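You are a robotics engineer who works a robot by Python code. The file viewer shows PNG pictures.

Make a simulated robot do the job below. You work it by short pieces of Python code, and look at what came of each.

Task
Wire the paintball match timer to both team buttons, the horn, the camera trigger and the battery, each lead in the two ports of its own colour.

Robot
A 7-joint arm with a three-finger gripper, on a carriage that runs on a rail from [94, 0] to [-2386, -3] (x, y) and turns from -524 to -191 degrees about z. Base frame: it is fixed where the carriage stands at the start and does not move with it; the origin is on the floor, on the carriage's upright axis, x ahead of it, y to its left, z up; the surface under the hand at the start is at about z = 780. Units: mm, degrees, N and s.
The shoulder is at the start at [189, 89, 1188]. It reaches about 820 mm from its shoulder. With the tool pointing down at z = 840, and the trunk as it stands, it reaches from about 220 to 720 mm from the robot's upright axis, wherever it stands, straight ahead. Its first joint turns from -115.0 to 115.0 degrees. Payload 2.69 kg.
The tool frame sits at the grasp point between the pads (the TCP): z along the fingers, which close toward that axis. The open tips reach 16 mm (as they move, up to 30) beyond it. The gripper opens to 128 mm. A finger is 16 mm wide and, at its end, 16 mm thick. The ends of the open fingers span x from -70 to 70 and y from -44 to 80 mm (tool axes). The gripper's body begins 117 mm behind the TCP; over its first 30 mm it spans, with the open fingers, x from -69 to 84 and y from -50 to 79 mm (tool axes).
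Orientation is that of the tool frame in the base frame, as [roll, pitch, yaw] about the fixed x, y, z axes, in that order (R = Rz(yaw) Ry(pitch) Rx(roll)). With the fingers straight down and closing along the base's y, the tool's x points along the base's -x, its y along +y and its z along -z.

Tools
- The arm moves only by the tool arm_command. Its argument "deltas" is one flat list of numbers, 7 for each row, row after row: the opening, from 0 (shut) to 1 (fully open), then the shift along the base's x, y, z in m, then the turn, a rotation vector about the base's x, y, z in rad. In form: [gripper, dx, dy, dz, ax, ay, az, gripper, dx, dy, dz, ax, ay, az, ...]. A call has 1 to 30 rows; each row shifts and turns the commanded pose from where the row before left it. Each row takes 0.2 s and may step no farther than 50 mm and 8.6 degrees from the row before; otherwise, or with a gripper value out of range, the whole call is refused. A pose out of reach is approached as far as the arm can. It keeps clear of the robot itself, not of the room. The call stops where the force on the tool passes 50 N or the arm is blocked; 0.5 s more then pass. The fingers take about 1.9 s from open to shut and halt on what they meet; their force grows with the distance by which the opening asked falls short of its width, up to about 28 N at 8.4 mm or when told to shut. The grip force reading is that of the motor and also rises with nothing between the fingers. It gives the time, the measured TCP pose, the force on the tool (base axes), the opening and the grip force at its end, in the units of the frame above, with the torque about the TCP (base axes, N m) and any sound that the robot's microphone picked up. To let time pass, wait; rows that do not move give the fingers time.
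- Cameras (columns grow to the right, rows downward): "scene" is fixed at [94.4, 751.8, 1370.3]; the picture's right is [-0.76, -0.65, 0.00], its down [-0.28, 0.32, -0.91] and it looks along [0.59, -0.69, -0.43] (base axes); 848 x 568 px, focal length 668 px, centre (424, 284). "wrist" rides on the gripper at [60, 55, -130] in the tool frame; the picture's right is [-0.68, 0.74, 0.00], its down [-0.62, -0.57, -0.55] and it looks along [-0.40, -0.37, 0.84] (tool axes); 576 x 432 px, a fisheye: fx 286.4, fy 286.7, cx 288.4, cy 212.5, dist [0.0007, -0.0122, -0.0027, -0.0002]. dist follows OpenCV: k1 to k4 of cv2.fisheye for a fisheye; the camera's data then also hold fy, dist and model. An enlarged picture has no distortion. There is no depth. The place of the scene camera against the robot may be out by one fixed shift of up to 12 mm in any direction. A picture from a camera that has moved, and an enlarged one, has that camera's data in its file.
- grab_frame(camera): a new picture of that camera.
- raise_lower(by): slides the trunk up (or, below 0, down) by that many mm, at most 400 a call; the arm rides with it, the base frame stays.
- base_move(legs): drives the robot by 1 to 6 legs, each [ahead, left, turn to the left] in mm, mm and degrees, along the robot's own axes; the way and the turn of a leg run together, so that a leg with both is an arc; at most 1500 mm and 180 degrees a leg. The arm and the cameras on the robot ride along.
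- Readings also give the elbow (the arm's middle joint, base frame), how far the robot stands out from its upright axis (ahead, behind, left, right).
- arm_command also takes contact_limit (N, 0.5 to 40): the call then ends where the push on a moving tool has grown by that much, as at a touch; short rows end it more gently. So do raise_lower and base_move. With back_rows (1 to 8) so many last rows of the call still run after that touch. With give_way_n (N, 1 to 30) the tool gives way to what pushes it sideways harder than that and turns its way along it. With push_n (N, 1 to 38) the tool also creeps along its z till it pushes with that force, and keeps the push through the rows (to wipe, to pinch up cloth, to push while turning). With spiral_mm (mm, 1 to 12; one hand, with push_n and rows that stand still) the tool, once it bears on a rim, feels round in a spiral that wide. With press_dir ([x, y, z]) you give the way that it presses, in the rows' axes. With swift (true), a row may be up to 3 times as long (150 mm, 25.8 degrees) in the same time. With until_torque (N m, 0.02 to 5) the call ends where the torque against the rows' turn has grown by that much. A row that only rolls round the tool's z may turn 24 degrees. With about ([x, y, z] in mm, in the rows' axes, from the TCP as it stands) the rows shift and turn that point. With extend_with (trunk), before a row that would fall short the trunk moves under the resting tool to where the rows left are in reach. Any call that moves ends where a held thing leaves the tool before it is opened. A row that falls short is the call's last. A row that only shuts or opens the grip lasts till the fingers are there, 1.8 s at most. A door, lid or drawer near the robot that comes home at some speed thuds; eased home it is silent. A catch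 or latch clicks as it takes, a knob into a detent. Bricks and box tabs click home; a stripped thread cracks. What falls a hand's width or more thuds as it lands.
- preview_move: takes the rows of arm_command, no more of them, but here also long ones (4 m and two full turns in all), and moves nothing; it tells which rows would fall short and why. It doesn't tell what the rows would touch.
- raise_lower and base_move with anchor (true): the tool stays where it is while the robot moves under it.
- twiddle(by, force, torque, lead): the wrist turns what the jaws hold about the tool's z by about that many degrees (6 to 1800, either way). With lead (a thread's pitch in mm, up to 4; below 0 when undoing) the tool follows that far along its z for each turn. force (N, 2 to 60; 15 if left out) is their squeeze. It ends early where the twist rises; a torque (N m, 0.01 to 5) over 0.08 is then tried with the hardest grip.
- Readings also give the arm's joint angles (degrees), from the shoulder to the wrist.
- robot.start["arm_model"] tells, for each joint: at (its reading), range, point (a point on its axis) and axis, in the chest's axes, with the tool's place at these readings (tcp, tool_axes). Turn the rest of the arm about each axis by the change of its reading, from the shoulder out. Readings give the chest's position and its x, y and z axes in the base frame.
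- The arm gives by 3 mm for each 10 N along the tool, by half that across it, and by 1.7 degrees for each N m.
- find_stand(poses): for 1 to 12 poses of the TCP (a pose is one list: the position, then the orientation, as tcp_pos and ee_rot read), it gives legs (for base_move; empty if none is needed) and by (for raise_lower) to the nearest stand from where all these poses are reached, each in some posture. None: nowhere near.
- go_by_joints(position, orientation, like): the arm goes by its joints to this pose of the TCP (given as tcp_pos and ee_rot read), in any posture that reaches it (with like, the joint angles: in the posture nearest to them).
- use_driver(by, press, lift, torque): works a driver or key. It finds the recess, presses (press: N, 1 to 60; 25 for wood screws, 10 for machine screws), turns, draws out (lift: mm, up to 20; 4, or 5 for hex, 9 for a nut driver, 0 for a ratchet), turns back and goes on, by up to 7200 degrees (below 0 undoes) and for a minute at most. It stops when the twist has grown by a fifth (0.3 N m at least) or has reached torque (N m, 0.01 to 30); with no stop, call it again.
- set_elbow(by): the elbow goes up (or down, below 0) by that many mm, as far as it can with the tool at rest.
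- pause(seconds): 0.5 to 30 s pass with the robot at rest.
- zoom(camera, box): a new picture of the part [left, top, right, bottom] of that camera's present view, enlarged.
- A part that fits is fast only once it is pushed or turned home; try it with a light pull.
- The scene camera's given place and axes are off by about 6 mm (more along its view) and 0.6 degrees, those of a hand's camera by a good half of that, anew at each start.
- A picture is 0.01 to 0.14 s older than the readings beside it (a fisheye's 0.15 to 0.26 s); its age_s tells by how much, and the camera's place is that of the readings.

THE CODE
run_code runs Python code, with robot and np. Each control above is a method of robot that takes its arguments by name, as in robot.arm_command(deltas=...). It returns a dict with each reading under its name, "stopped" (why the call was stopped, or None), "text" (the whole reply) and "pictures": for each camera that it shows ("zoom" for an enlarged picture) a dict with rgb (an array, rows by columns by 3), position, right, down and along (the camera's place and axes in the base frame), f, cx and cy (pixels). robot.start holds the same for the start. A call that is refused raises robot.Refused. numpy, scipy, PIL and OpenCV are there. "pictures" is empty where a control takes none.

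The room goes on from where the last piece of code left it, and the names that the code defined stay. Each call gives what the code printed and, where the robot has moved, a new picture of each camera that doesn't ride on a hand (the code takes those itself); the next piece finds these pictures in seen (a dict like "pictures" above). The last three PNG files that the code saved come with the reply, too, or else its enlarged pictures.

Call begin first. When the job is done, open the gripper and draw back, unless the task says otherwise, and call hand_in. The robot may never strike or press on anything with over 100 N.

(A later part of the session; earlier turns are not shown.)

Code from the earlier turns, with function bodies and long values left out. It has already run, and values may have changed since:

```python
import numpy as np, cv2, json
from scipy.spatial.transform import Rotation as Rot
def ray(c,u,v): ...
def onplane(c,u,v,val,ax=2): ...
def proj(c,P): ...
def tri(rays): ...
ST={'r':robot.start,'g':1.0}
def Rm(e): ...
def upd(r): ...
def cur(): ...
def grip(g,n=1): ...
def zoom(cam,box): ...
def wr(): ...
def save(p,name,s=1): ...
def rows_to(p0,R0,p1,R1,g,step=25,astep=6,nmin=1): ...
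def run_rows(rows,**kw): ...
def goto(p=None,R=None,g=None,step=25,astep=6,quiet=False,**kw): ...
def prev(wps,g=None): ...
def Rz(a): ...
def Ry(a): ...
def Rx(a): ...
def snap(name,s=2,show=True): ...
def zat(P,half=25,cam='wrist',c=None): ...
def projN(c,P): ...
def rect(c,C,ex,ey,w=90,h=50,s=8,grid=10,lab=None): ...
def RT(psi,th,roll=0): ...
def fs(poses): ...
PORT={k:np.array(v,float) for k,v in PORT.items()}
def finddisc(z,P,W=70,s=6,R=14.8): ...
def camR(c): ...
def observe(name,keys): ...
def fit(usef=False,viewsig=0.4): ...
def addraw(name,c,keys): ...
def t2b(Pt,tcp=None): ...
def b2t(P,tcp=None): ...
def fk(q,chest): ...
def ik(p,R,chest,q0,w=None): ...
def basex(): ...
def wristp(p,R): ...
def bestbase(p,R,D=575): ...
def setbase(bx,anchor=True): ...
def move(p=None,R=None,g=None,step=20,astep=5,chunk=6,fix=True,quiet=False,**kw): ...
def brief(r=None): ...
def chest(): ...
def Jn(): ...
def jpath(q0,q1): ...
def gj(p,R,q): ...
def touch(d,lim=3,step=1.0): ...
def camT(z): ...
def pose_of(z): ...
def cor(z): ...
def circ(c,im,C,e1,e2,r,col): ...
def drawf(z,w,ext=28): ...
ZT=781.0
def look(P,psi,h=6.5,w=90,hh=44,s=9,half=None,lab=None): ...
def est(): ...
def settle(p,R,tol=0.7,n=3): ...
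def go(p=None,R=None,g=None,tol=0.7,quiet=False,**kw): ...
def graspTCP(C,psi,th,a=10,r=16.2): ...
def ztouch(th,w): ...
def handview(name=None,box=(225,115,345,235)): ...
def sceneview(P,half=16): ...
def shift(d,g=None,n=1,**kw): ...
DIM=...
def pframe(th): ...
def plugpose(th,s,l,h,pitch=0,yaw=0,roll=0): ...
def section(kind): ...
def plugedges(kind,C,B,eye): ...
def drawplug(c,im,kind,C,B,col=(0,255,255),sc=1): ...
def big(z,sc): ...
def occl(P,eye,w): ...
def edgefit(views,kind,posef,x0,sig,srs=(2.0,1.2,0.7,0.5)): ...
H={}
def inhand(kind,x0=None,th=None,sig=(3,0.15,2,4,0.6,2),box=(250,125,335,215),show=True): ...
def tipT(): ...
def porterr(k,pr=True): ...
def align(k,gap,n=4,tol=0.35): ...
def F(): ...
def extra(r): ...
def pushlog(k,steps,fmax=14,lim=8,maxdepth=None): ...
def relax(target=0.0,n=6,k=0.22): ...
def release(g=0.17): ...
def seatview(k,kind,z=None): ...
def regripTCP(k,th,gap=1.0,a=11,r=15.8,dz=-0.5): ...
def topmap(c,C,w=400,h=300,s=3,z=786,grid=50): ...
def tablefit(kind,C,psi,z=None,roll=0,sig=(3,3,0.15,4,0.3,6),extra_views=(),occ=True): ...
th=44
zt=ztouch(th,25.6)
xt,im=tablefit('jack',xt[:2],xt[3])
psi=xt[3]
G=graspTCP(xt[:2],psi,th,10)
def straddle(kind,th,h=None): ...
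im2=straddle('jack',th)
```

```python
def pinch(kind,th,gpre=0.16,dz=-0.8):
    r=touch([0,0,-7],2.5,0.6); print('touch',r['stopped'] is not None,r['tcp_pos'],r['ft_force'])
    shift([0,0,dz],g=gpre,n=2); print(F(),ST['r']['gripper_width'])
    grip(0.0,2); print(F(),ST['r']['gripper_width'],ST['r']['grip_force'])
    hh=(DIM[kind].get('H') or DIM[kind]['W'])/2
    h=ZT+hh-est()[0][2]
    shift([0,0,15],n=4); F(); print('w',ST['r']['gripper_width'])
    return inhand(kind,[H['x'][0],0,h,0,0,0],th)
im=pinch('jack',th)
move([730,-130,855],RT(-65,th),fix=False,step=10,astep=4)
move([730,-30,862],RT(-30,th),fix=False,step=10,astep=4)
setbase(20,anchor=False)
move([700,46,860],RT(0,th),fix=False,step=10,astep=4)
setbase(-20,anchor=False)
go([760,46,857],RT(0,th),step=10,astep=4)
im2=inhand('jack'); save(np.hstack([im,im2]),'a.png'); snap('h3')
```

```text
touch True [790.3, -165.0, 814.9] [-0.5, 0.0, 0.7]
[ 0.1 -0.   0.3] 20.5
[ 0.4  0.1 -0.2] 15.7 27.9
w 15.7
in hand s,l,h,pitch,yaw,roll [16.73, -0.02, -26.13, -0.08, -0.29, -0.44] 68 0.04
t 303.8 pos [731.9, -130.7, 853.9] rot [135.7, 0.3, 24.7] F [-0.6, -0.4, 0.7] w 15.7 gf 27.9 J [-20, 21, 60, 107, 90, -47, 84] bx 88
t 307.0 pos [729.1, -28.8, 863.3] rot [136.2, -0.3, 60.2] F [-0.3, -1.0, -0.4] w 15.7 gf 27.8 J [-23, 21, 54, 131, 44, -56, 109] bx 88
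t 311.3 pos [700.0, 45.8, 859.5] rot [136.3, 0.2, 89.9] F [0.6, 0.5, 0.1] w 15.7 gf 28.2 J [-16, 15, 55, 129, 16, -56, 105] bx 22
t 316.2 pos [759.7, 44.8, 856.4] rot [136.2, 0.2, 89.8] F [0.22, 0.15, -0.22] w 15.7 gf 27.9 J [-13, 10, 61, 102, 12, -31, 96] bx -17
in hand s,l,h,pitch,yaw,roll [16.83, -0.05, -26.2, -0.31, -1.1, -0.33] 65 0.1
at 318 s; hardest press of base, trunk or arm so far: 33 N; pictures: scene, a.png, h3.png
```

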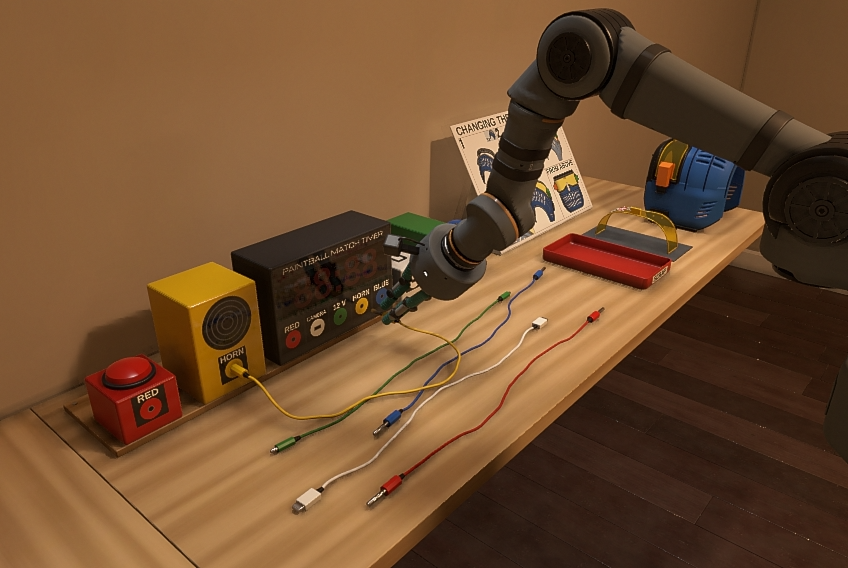

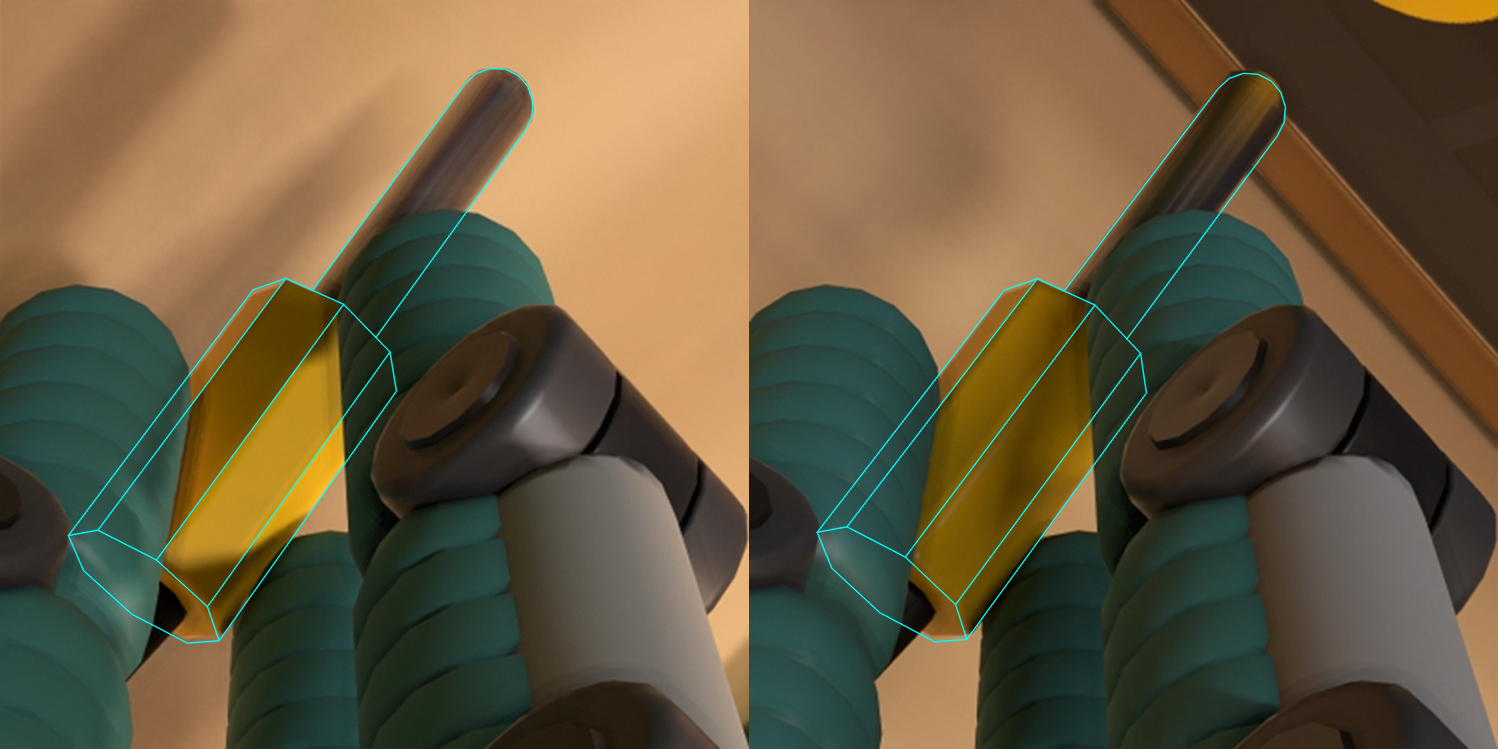

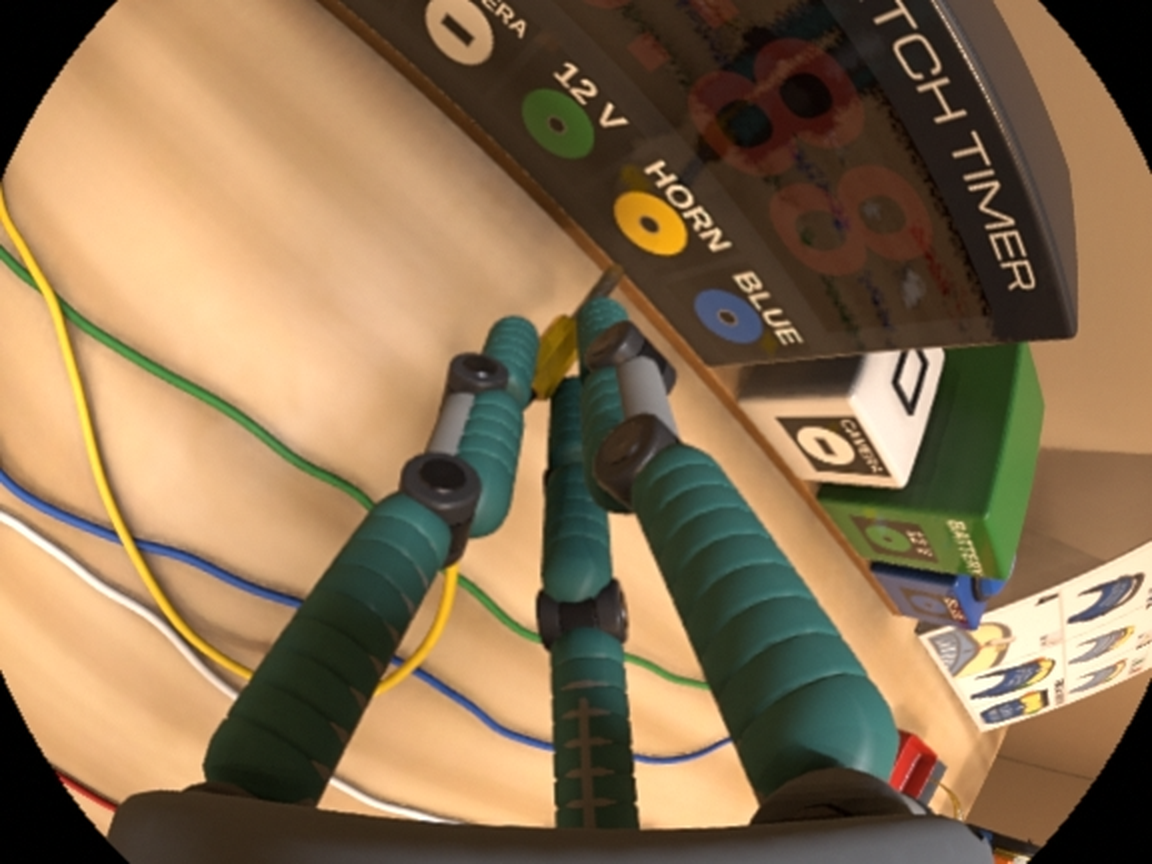

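```python
def lead():
    t=np.radians(H['th']); r=ST['r']['gripper_width']/2+8
    return 28*np.sin(t)+(r+8)*np.cos(t)-(H['x'][0]+13)
def enter(k,depth=6):
    e,im=porterr(k,False); r=touch([e[0]+depth,0,0],4,0.6); f=F(); e,im=porterr(k,False)
    print('enter: depth %.1f'%-e[0],'dyz',np.round(e[1:],1),'F',f,extra(r)); return e,im,f
e,im=align('Ty',5,tol=0.5); print('lead',lead())
e,im,f=enter('Ty',6)
if -e[0]>4.5:
    e,im=pushlog('Ty',[6,5,4,3,2,2],fmax=12,maxdepth=30-lead()-2.5)
save(im,'a.png'); save(sceneview(PORT['Ty']-[10,0,0],20),'b.png')
```

```text
Ty disc [842.8  45.6 830.5] inl 1.00 R 15.04 tip [819.4  44.5 830.2] err [23.37, 1.13, 0.33] pitch -0.5 yaw -1.3 roll -0.5
Ty disc [842.8  45.8 829.3] inl 0.93 R 15.14 tip [837.8  46.4 830.4] err [4.99, -0.64, -1.1] pitch -0.5 yaw -1.3 roll -0.5
Ty disc [842.8  45.6 830.7] inl 0.93 R 15.01 tip [838.   45.1 828.4] err [4.75, 0.5, 2.3] pitch -0.5 yaw -1.3 roll -0.5
Ty disc [842.8  46.4 830.1] inl 0.93 R 15.03 tip [837.8  46.  831. ] err [4.98, 0.43, -0.98] pitch -0.6 yaw -1.3 roll -0.5
Ty disc [842.8  46.  831.3] inl 0.93 R 14.95 tip [839.3  45.9 830.3] err [3.52, 0.1, 1.04] pitch -0.6 yaw -1.3 roll -0.4
lead 6.7785462096514735
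enter: depth 3.9 dyz [ 0.4 -0.4] F [-0.  -0.1 -0.9] []
at 333 s; hardest press of base, trunk or arm so far: 33 N; pictures: scene, a.png, b.png
```

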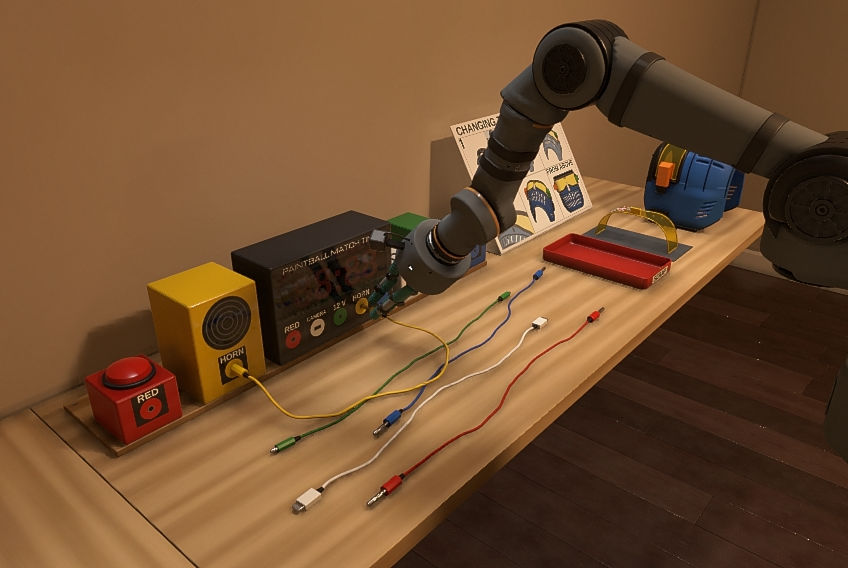

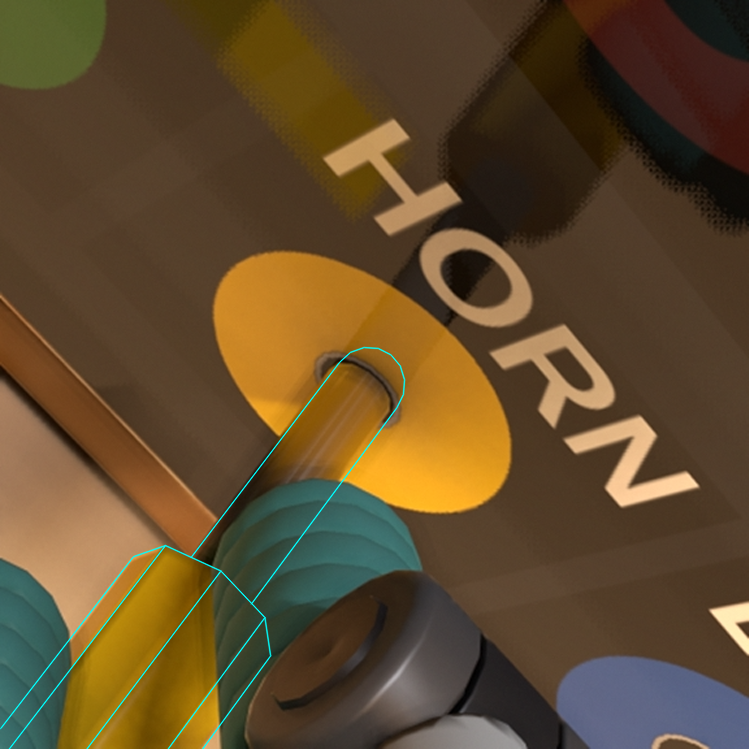

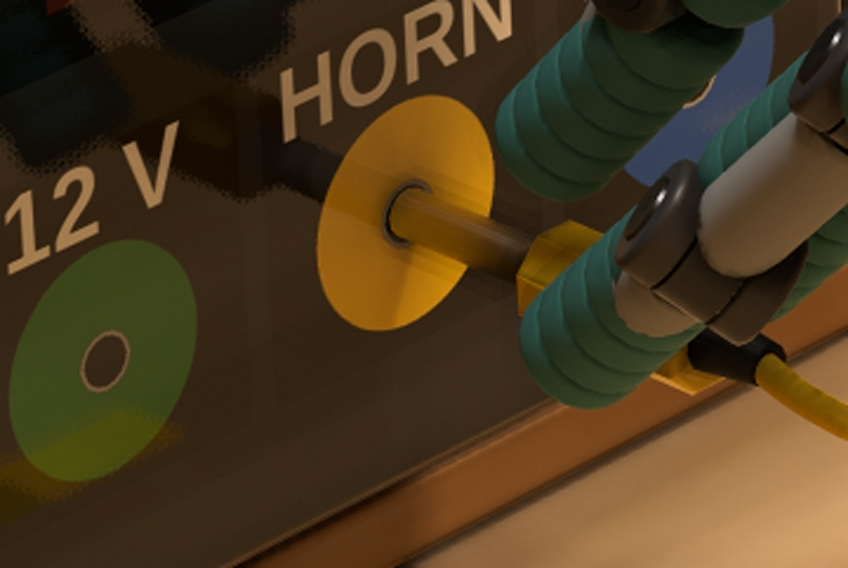

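```python
R0={'horn':15.05,'Ty':15.04,'Tw':15.03,'cam':15.03,'Tr':15.0,'red':15.0,'Tg':14.96,'bat':14.97,'Tb':14.92,'blue':14.92}
def porterr(k,pr=True):
    c=wr(); c['tcp']=cur(); P=PORT[k]; z=zat(P,34,c=cor(c)); zc=cor(z); Q,inl,R,im=finddisc(zc,P,W=50)
    p,Rt=pose_of(z); t,B=tipT(); tip=p+Rt.apply(t); Bb=Rt.as_matrix()@B; ax=Bb[:,0]
    if inl<0.45 or np.linalg.norm(Q-P)>5: Q=P.copy(); inl=0
    else:
        o=zc['position']; L=np.linalg.norm(Q-o); d=(Q-o)/L; L1=(P-o)@d; L2=L*R0[k]/R; wq=0.5 if inl>0.7 else 0.0
        Q=o+d*(L1*(1-wq)+L2*wq)
    e=Q-tip
    if pr: print(k,'disc',Q,'inl %.2f R %.2f'%(inl,R),'err',np.round(e,2).tolist(),'pitch %.1f yaw %.1f roll %.1f'%(np.degrees(np.arcsin(ax[2])),np.degrees(np.arctan2(ax[1],ax[0])),np.degrees(np.arcsin(Bb[2,1]))))
    im=drawplug(camT(z),big(z,1.3),H['kind'],*plugpose(H['th'],*H['x']),sc=1.3)
    return e,im
e,im=pushlog('Ty',[7,6,4,3,2,2],fmax=12,maxdepth=30-lead()-2.5)
gap=30+e[0]; print(relax(-1))
def loosen(g=0.18):
    shift([-1.5,0,0],g=g); upd(robot.pause(seconds=0.8)); print('opened',ST['r']['gripper_width'],ST['r']['mean force'])
    shift([-8,0,1],n=3)
def regrip(k,kind,gap,th=68,a=10,g=0.19):
    r={'jack':15.8,'dc':14.7,'usb':17.8}[kind]
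    G=regripTCP(k,th,gap,a,r,dz=-0.5 if kind=='jack' else -0.3)
    p,R=cur(); ST['g']=g
    go(G+[-12,0,3],RT(0,th),step=4,astep=3,quiet=True,tol=1.0)
    go(G,RT(0,th),step=3,quiet=True)
    t=np.radians(th); x0=[28*np.sin(t)-r/2*np.cos(t)+13-a,0,-28*np.cos(t)-r/2*np.sin(t)+0.5,0,0,0]
    return x0,th
loosen(); x0,th=regrip('Ty','jack',gap); z=handview()
grip(0,2); print(F(),ST['r']['gripper_width'])
im=inhand('jack',x0,th); print('lead',lead())
save(np.hstack([big(z,1.3),im]),'a.png')
```

```text
depth 10.8 dyz [0.4 0.3] F [-2.1 -0.8 -1.3] T [-0.03, 0.11, -0.08] []
depth 15.8 dyz [ 0.2 -0.4] F [-3.7 -1.5 -0.6] T [-0.03, 0.16, -0.04] []
depth 17.8 dyz [0.5 0.2] F [-7.1 -1.4 -0.1] T [-0.06, 0.17, -0.04] []
depth 19.6 dyz [0.3 0.8] F [-10.2  -1.3   0.2] T [-0.02, 0.24, -0.04] []
depth 22.5 dyz [1.  1.1] F [-8.9 -0.8  0.6] T [-0.03, 0.21, -0.03] []
[-2.3  1.  -1.2]
opened 22.5 [-0.74, -0.33, -0.12]
[-0.2  0.3 -0.2] 15.4
in hand s,l,h,pitch,yaw,roll [27.01, 0.01, -17.66, -0.09, 0.14, -0.23] 62 0.06
lead -5.172548332308629
at 373 s; hardest press of base, trunk or arm so far: 33 N; pictures: scene, a.png
```

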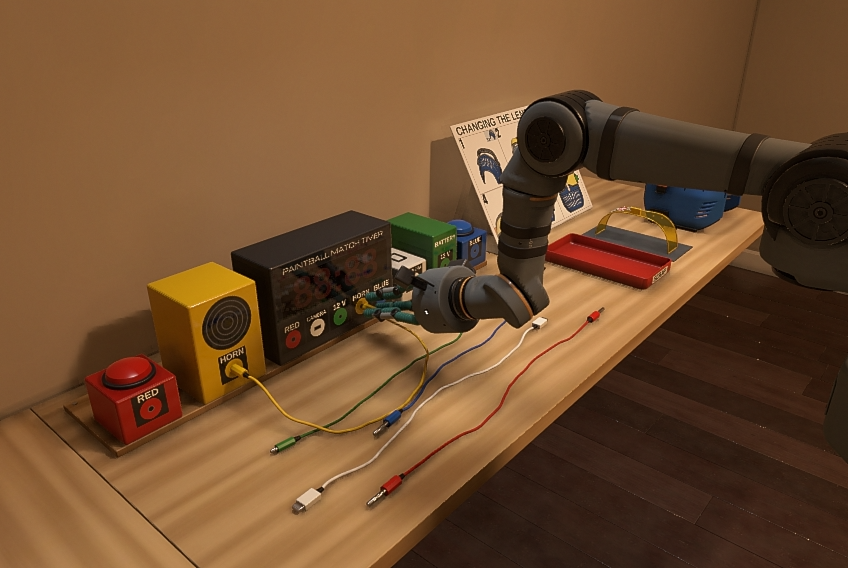

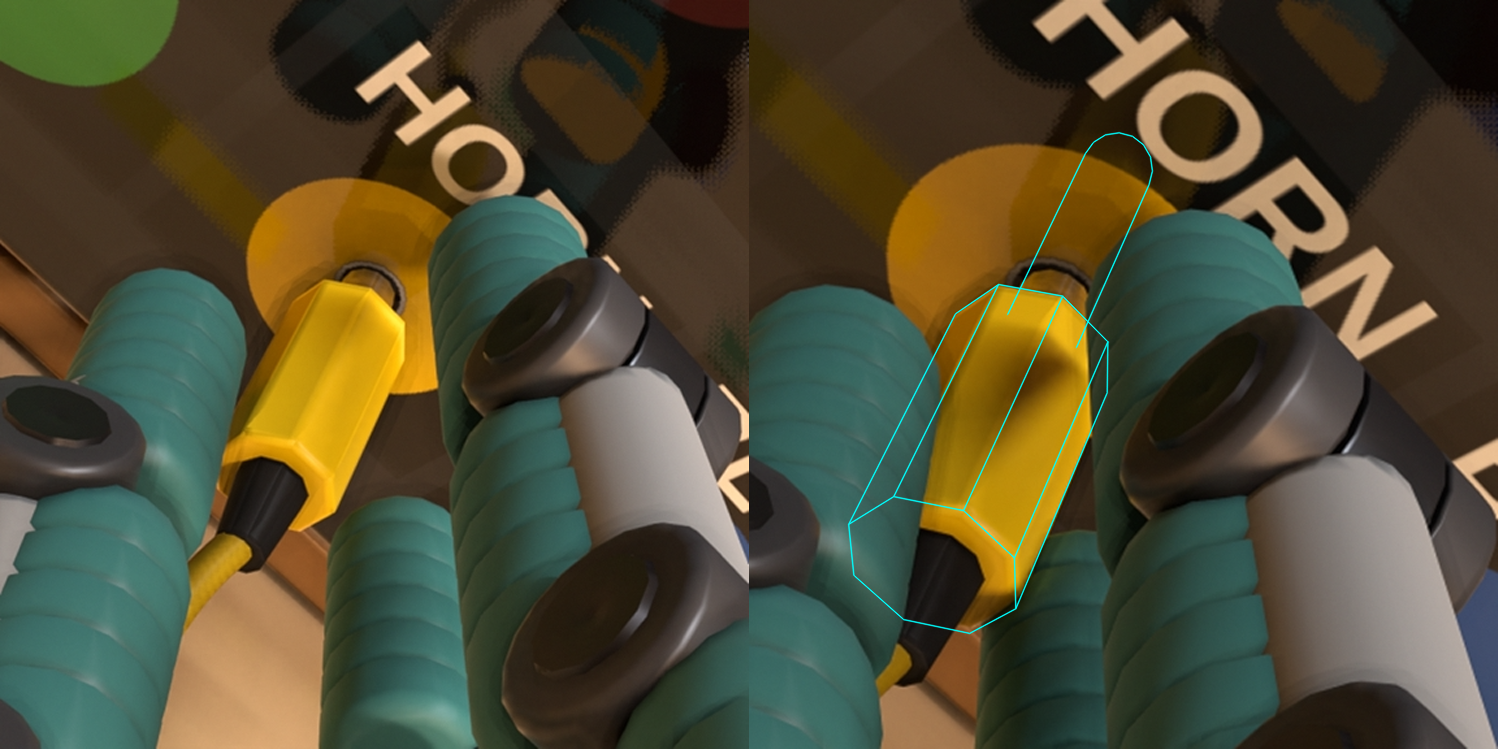

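```python
e,im=pushlog('Ty',[4,3,2.5,2,1.5,1.5,1.5,1,1],fmax=14)
print(relax(-1)); release()
save(seatview('Ty','jack'),'a.png')
move([730,46,910],RT(0,55),fix=False)
move([700,260,900],RT(35,52),g=0.6,fix=False); upd(robot.pause(seconds=0.6))
c=snap('g1',show=False); save(topmap(c,[680,250]),'b.png')
```

```text
depth 22.3 dyz [ 0.8 -0.2] F [-0.2  0.2 -0.2] T [0.01, 0.0, 0.02] ["stopped in row 7: the force on the tool changed by as much as was asked; the commanded pose now lies on the row's line, as far along as the tool got"]
depth 22.2 dyz [ 0.7 -0.2] F [-6.3  0.4  0.8] T [0.02, 0.04, 0.01] []
depth 23.7 dyz [1.6 0.3] F [-8.8  0.2  0.8] T [0.03, 0.07, 0.01] []
depth 26.1 dyz [0.2 0.4] F [-9.1  0.7  1.1] T [0.01, 0.06, 0.03] []
depth 27.2 dyz [-0.9  0.5] F [-8.7  1.   1.1] T [-0.02, 0.08, 0.05] []
depth 31.3 dyz [-0.5  0.7] F [-9.   0.8  0.6] T [0.0, 0.12, 0.03] ['heard: snap']
depth 30.7 dyz [-0.4  0.6] F [-10.1   1.4   0.2] T [0.04, 0.15, 0.02] []
depth 30.7 dyz [-0.4  0.7] F [-12.2   0.8   1.2] T [0.01, 0.1, 0.02] []
depth 30.9 dyz [-0.6  0.9] F [-13.4   0.6   1.2] T [-0.01, 0.14, 0.02] []
[-0.3  0.4 -2.3]
opened 21.4 [0.1, 0.01, -0.05]
[-0.   0.3  0.3]
Ty disc inl 0.83 gap,pitch,yaw,roll [0.19, 0.01, 0.31, -0.82] 102 0.1
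t 406.6 pos [728.6, 45.0, 910.2] rot [124.9, 0.1, 90.0] F [0.0, -0.4, -0.7] w 28.2 gf 0.0 J [-15, 14, 55, 122, 17, -60, 106] bx -18
t 409.9 pos [699.7, 260.5, 899.8] rot [127.9, 0.0, 125.0] F [0.6, -0.5, 0.4] w 76.8 gf 0.0 J [-16, 1, 56, 112, -11, -48, 108] bx -18
at 410 s; hardest press of base, trunk or arm so far: 33 N; pictures: scene, a.png, b.png
```

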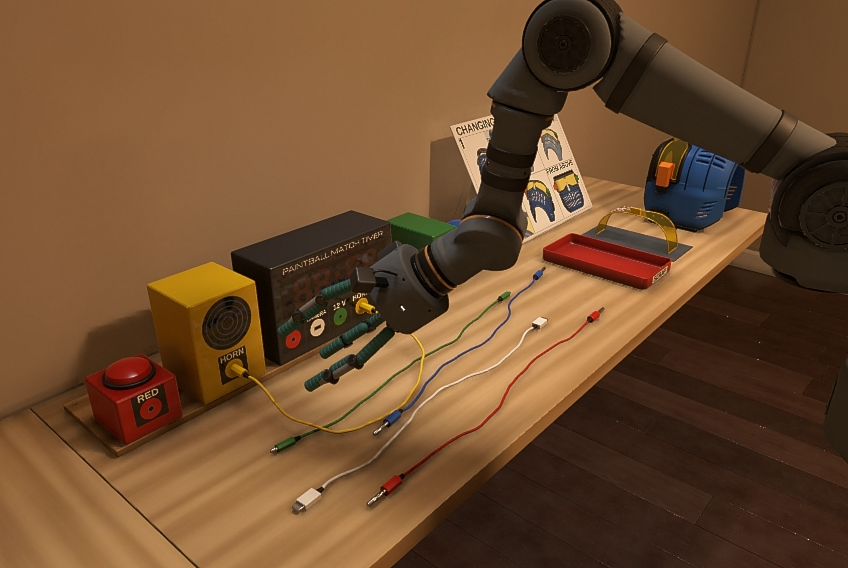

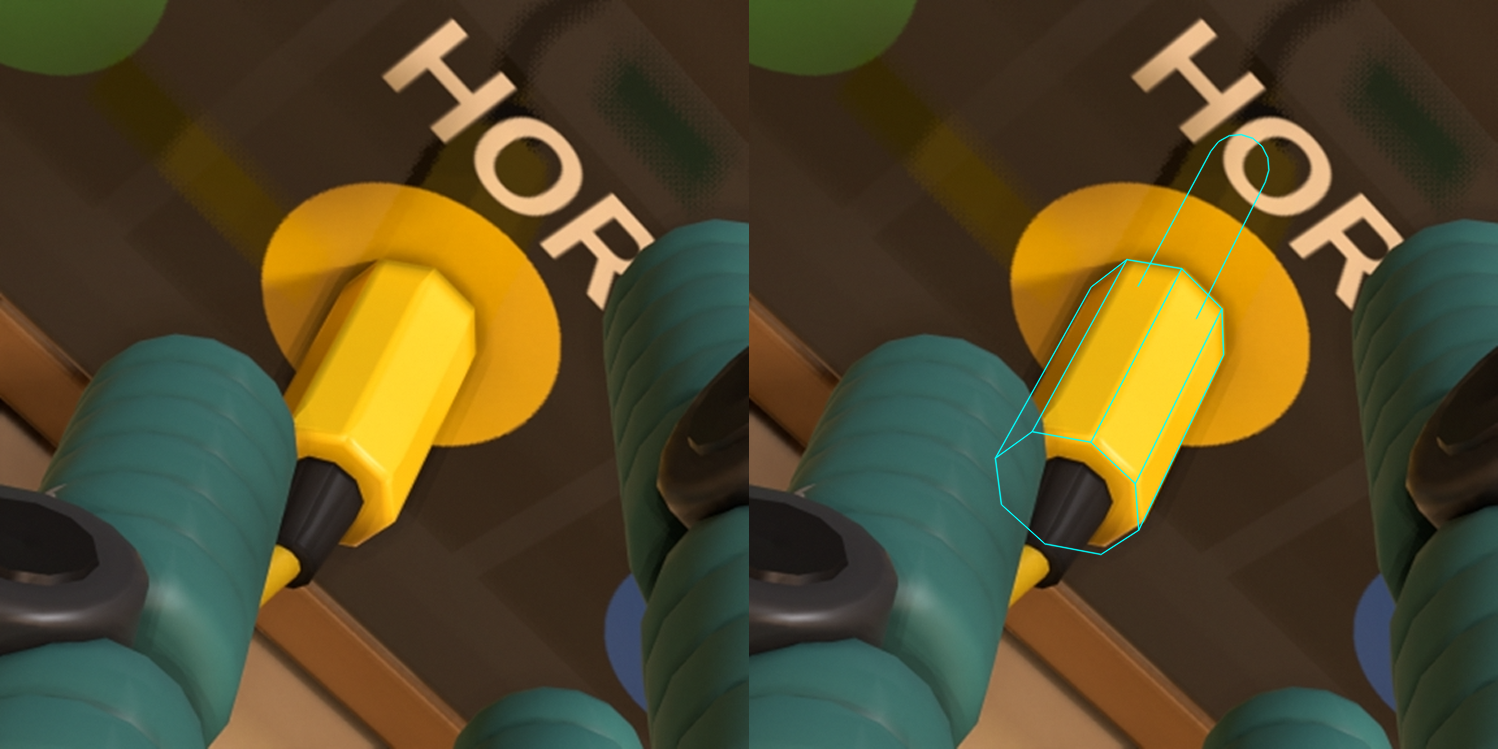

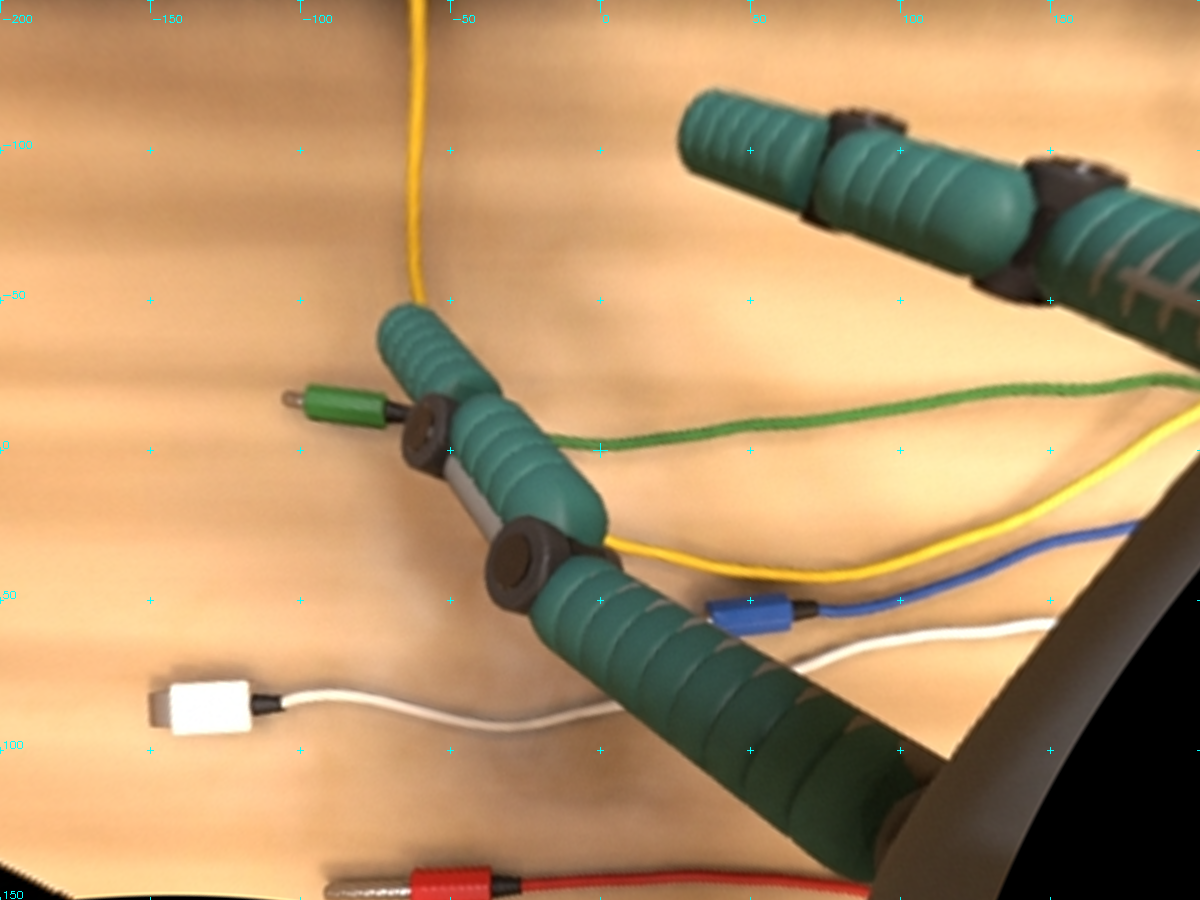

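```python
move([630,215,880],RT(93,55),g=0.6,fix=False); upd(robot.pause(seconds=0.6))
c=snap('b1',show=False)
z=zat([625,230,786],120,c=cor(c))
save(rect(cor(z),[630,230,783],[0,-1,0],[-1,0,0],200,140,6,20),'a.png')
xt,im=tablefit('jack',[625,200],95); save(im,'b.png')
```

```text
t 413.7 pos [631.6, 213.0, 881.3] rot [124.7, 0.0, -177.3] F [-0.5, 1.0, 0.1] w 76.8 gf 0.1 J [6, -6, 72, 73, -92, -74, 150] bx -18
on table x,y,h,psi,pitch,roll [626.1, 200.2, 6.5, 96.5, 0.0, 1.2] 99 0.08
at 414 s; hardest press of base, trunk or arm so far: 33 N; pictures: scene, a.png, b.png
```

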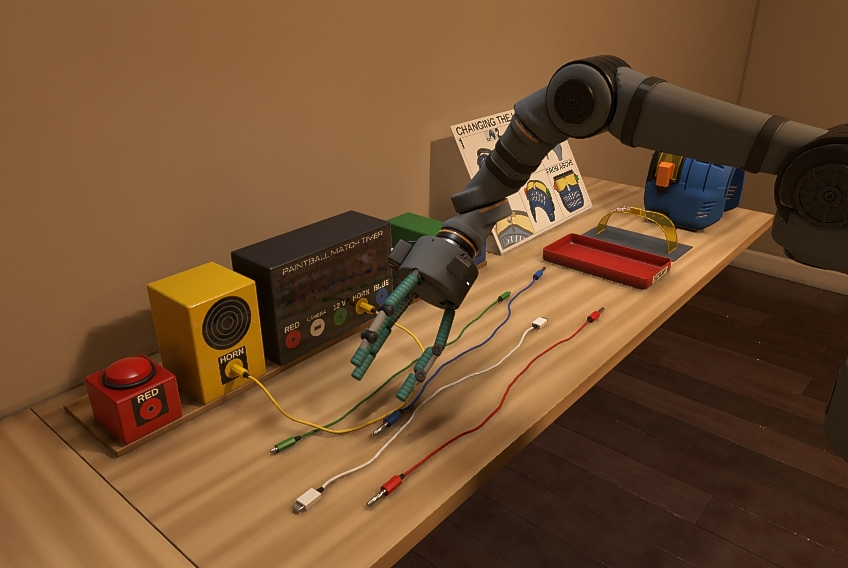

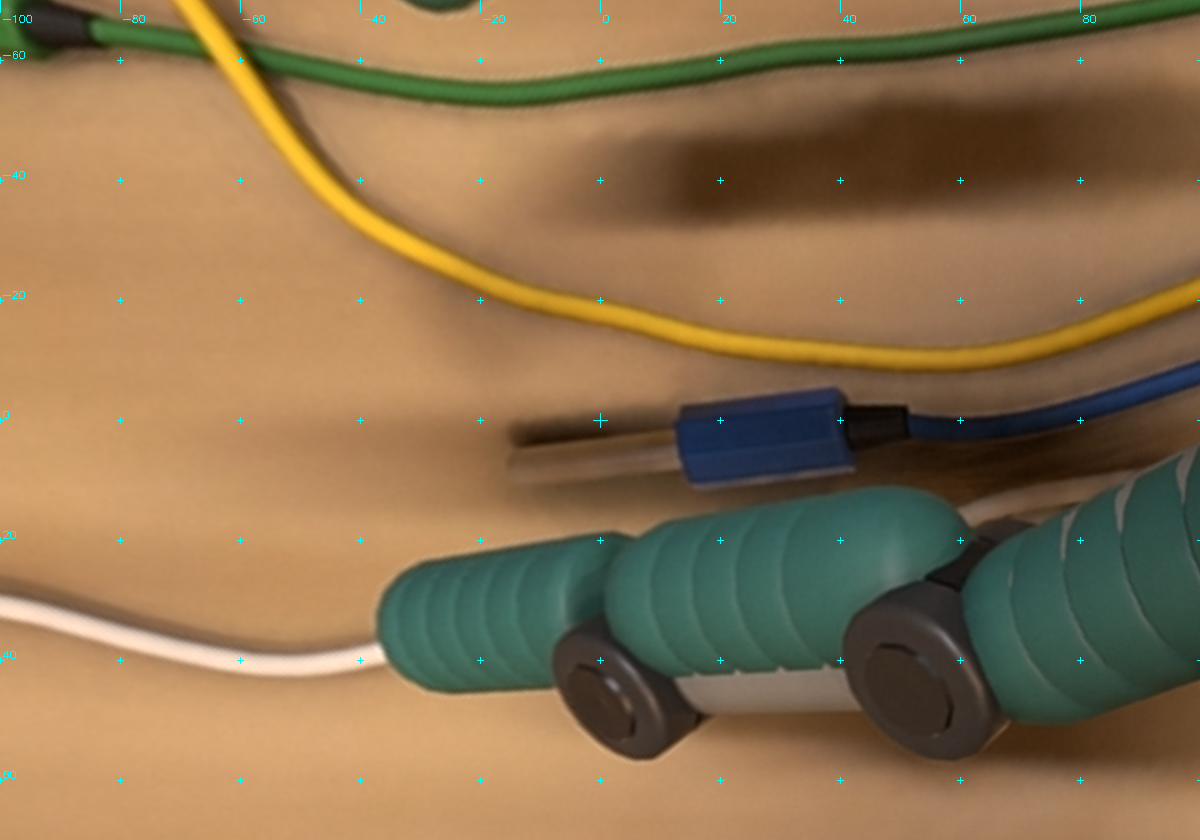

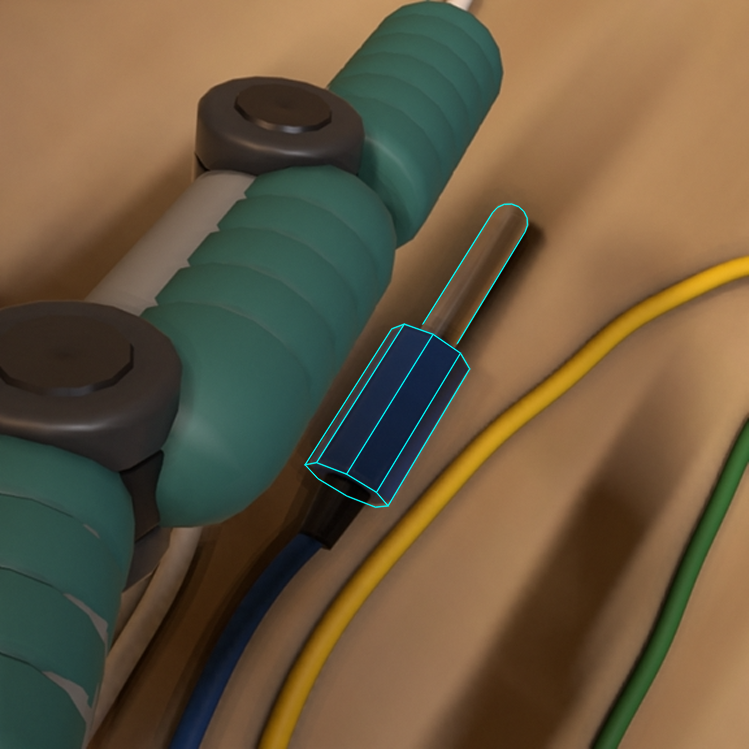

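```python
psi=xt[3]; th=45
G=graspTCP(xt[:2],psi,th,13+35,r=12.5); zt=ztouch(th,16.6)
go(G+[0,0,zt+18],RT(psi,th),g=0.13)
go(G+[0,0,zt+3],RT(psi,th),step=4); z0=handview()
r=touch([0,0,-7],2.5,0.6); print(r['tcp_pos'],zt)
shift([0,0,-0.8],g=0.03,n=3); grip(0,1); print(F(),ST['r']['gripper_width']); z1=handview()
shift([0,0,2],n=1); shift([-3,60,0],n=12); print(F(),ST['r']['gripper_width']); z2=handview()
shift([0,0,-1.5]); shift([0,0,1.5],g=0.15,n=3); F(); shift([0,0,25],n=4)
save(np.hstack([z0['rgb'],z1['rgb'],z2['rgb']]),'a.png')
move([622,260,870],RT(93,58),g=0.6,fix=False); F()
c=snap('b2',show=False); z=zat([625,260,786],120,c=cor(c))
save(rect(cor(z),[630,260,783],[0,-1,0],[-1,0,0],200,140,6,20),'b.png')
```

```text
t 418.4 pos [624.3, 218.5, 830.0] rot [134.8, -0.3, -173.6] F [0.01, -0.09, 0.48] w 16.3 gf 0.0 J [3, -8, 76, 69, -103, -66, 152] bx -18
t 423.0 pos [623.6, 219.1, 814.1] rot [135.1, 0.1, -173.5] F [0.2, -0.11, -0.27] w 16.3 gf 0.0 J [3, -7, 78, 68, -103, -64, 150] bx -18
[623.0, 217.8, 811.3] 811.6187643893861
[0.4 0.  0.7] 7.2
[ 0.1  0.1 -0.4] 7.2
t 445.9 pos [621.1, 260.0, 869.7] rot [122.0, 0.0, -177.0] F [-0.1, -0.2, -0.3] w 76.4 gf 0.0 J [3, -8, 75, 74, -86, -73, 146] bx -18
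at 447 s; hardest press of base, trunk or arm so far: 33 N; pictures: scene, a.png, b.png
```

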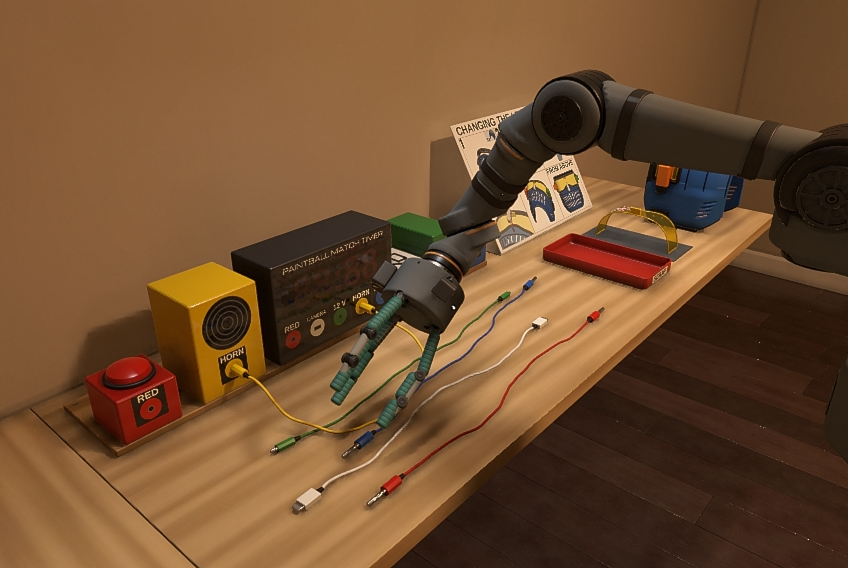

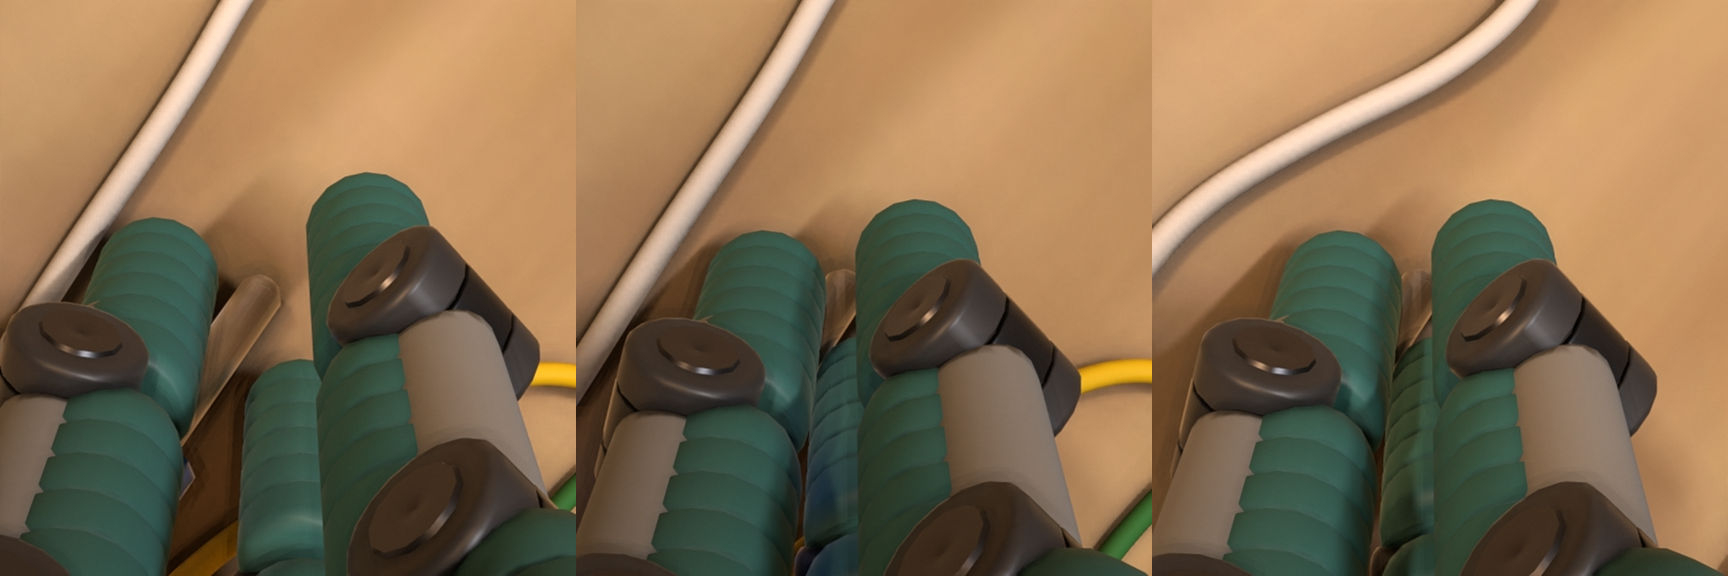

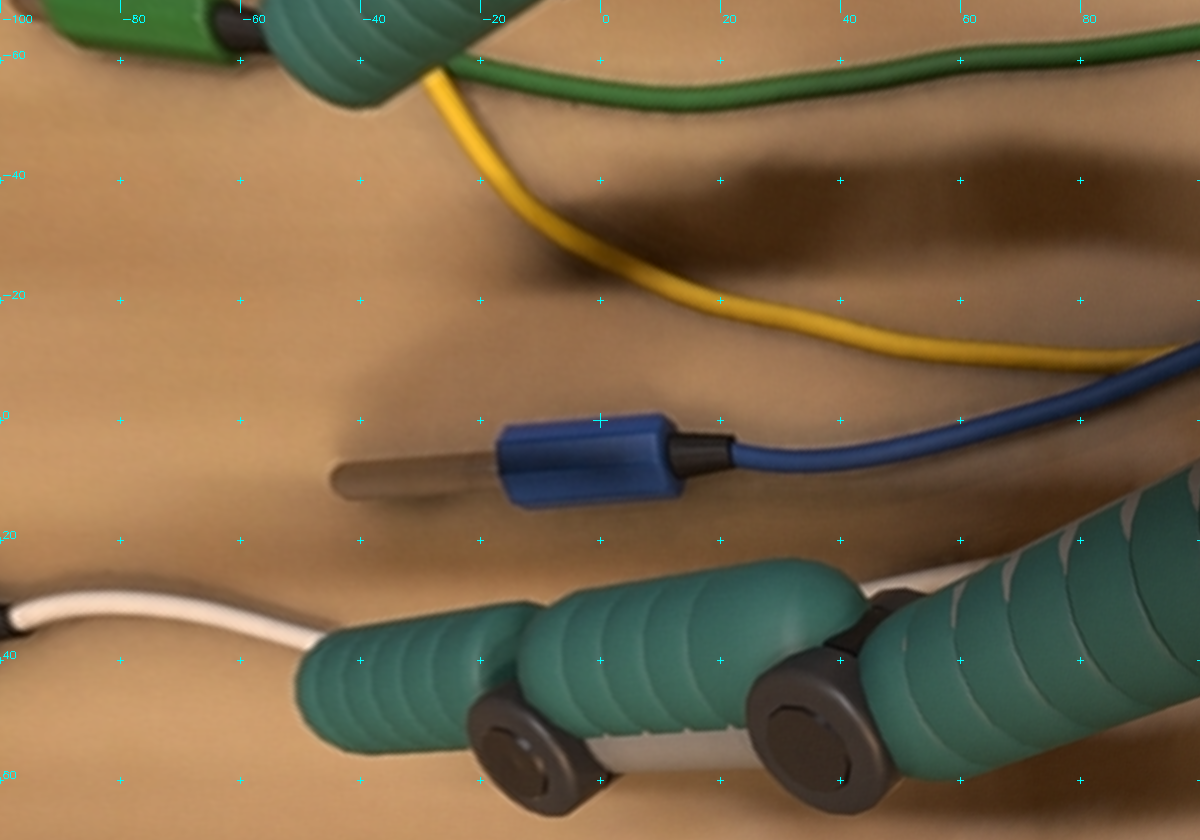

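```python
RF={'jack':15.8,'dc':14.7,'usb':17.8}
def approach(kind,C,psi,th,a,g):
    global xt
    xt,im=tablefit(kind,C,psi); psi=xt[3]; w=g*128
    G=graspTCP(xt[:2],psi,th,a,RF[kind]); zt=ztouch(th,w)
    go(G+[0,0,zt+18],RT(psi,th),g=g,quiet=True,tol=1.0)
    xt,im=tablefit(kind,xt[:2],psi); psi=xt[3]; G=graspTCP(xt[:2],psi,th,a,RF[kind])
    move(G+[0,0,zt+3.5],RT(psi,th),fix=False,step=2,chunk=30,contact_limit=6,quiet=True); settle(G+[0,0,zt+3.5],RT(psi,th),tol=0.8); brief()
    im2=straddle(kind,th); t=np.radians(th)
    print('a =',round(28*np.sin(t)-RF[kind]/2*np.cos(t)-H['x'][0]+13,1))
    return np.hstack([im,im2])
th=60
save(approach('jack',[622.5,260],94,th,8.5,0.19),'a.png'); save(sceneview([*xt[:2],790],22),'b.png')
```

```text
on table x,y,h,psi,pitch,roll [621.9, 258.7, 6.5, 94.7, -0.0, -0.5] 120 0.09
on table x,y,h,psi,pitch,roll [623.2, 258.8, 6.5, 94.7, -0.0, 2.1] 71 0.11
t 451.7 pos [624.9, 234.1, 813.0] rot [119.9, 0.2, -175.2] F [-0.13, -0.03, 0.05] w 24.2 gf 0.1 J [4, -5, 90, 56, -88, -80, 149] bx -18
in hand s,l,h,pitch,yaw,roll [25.86, 0.41, -25.79, 0.02, -0.42, 1.71] 98 0.06
a = 7.4
at 452 s; hardest press of base, trunk or arm so far: 33 N; pictures: scene, a.png, b.png
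```

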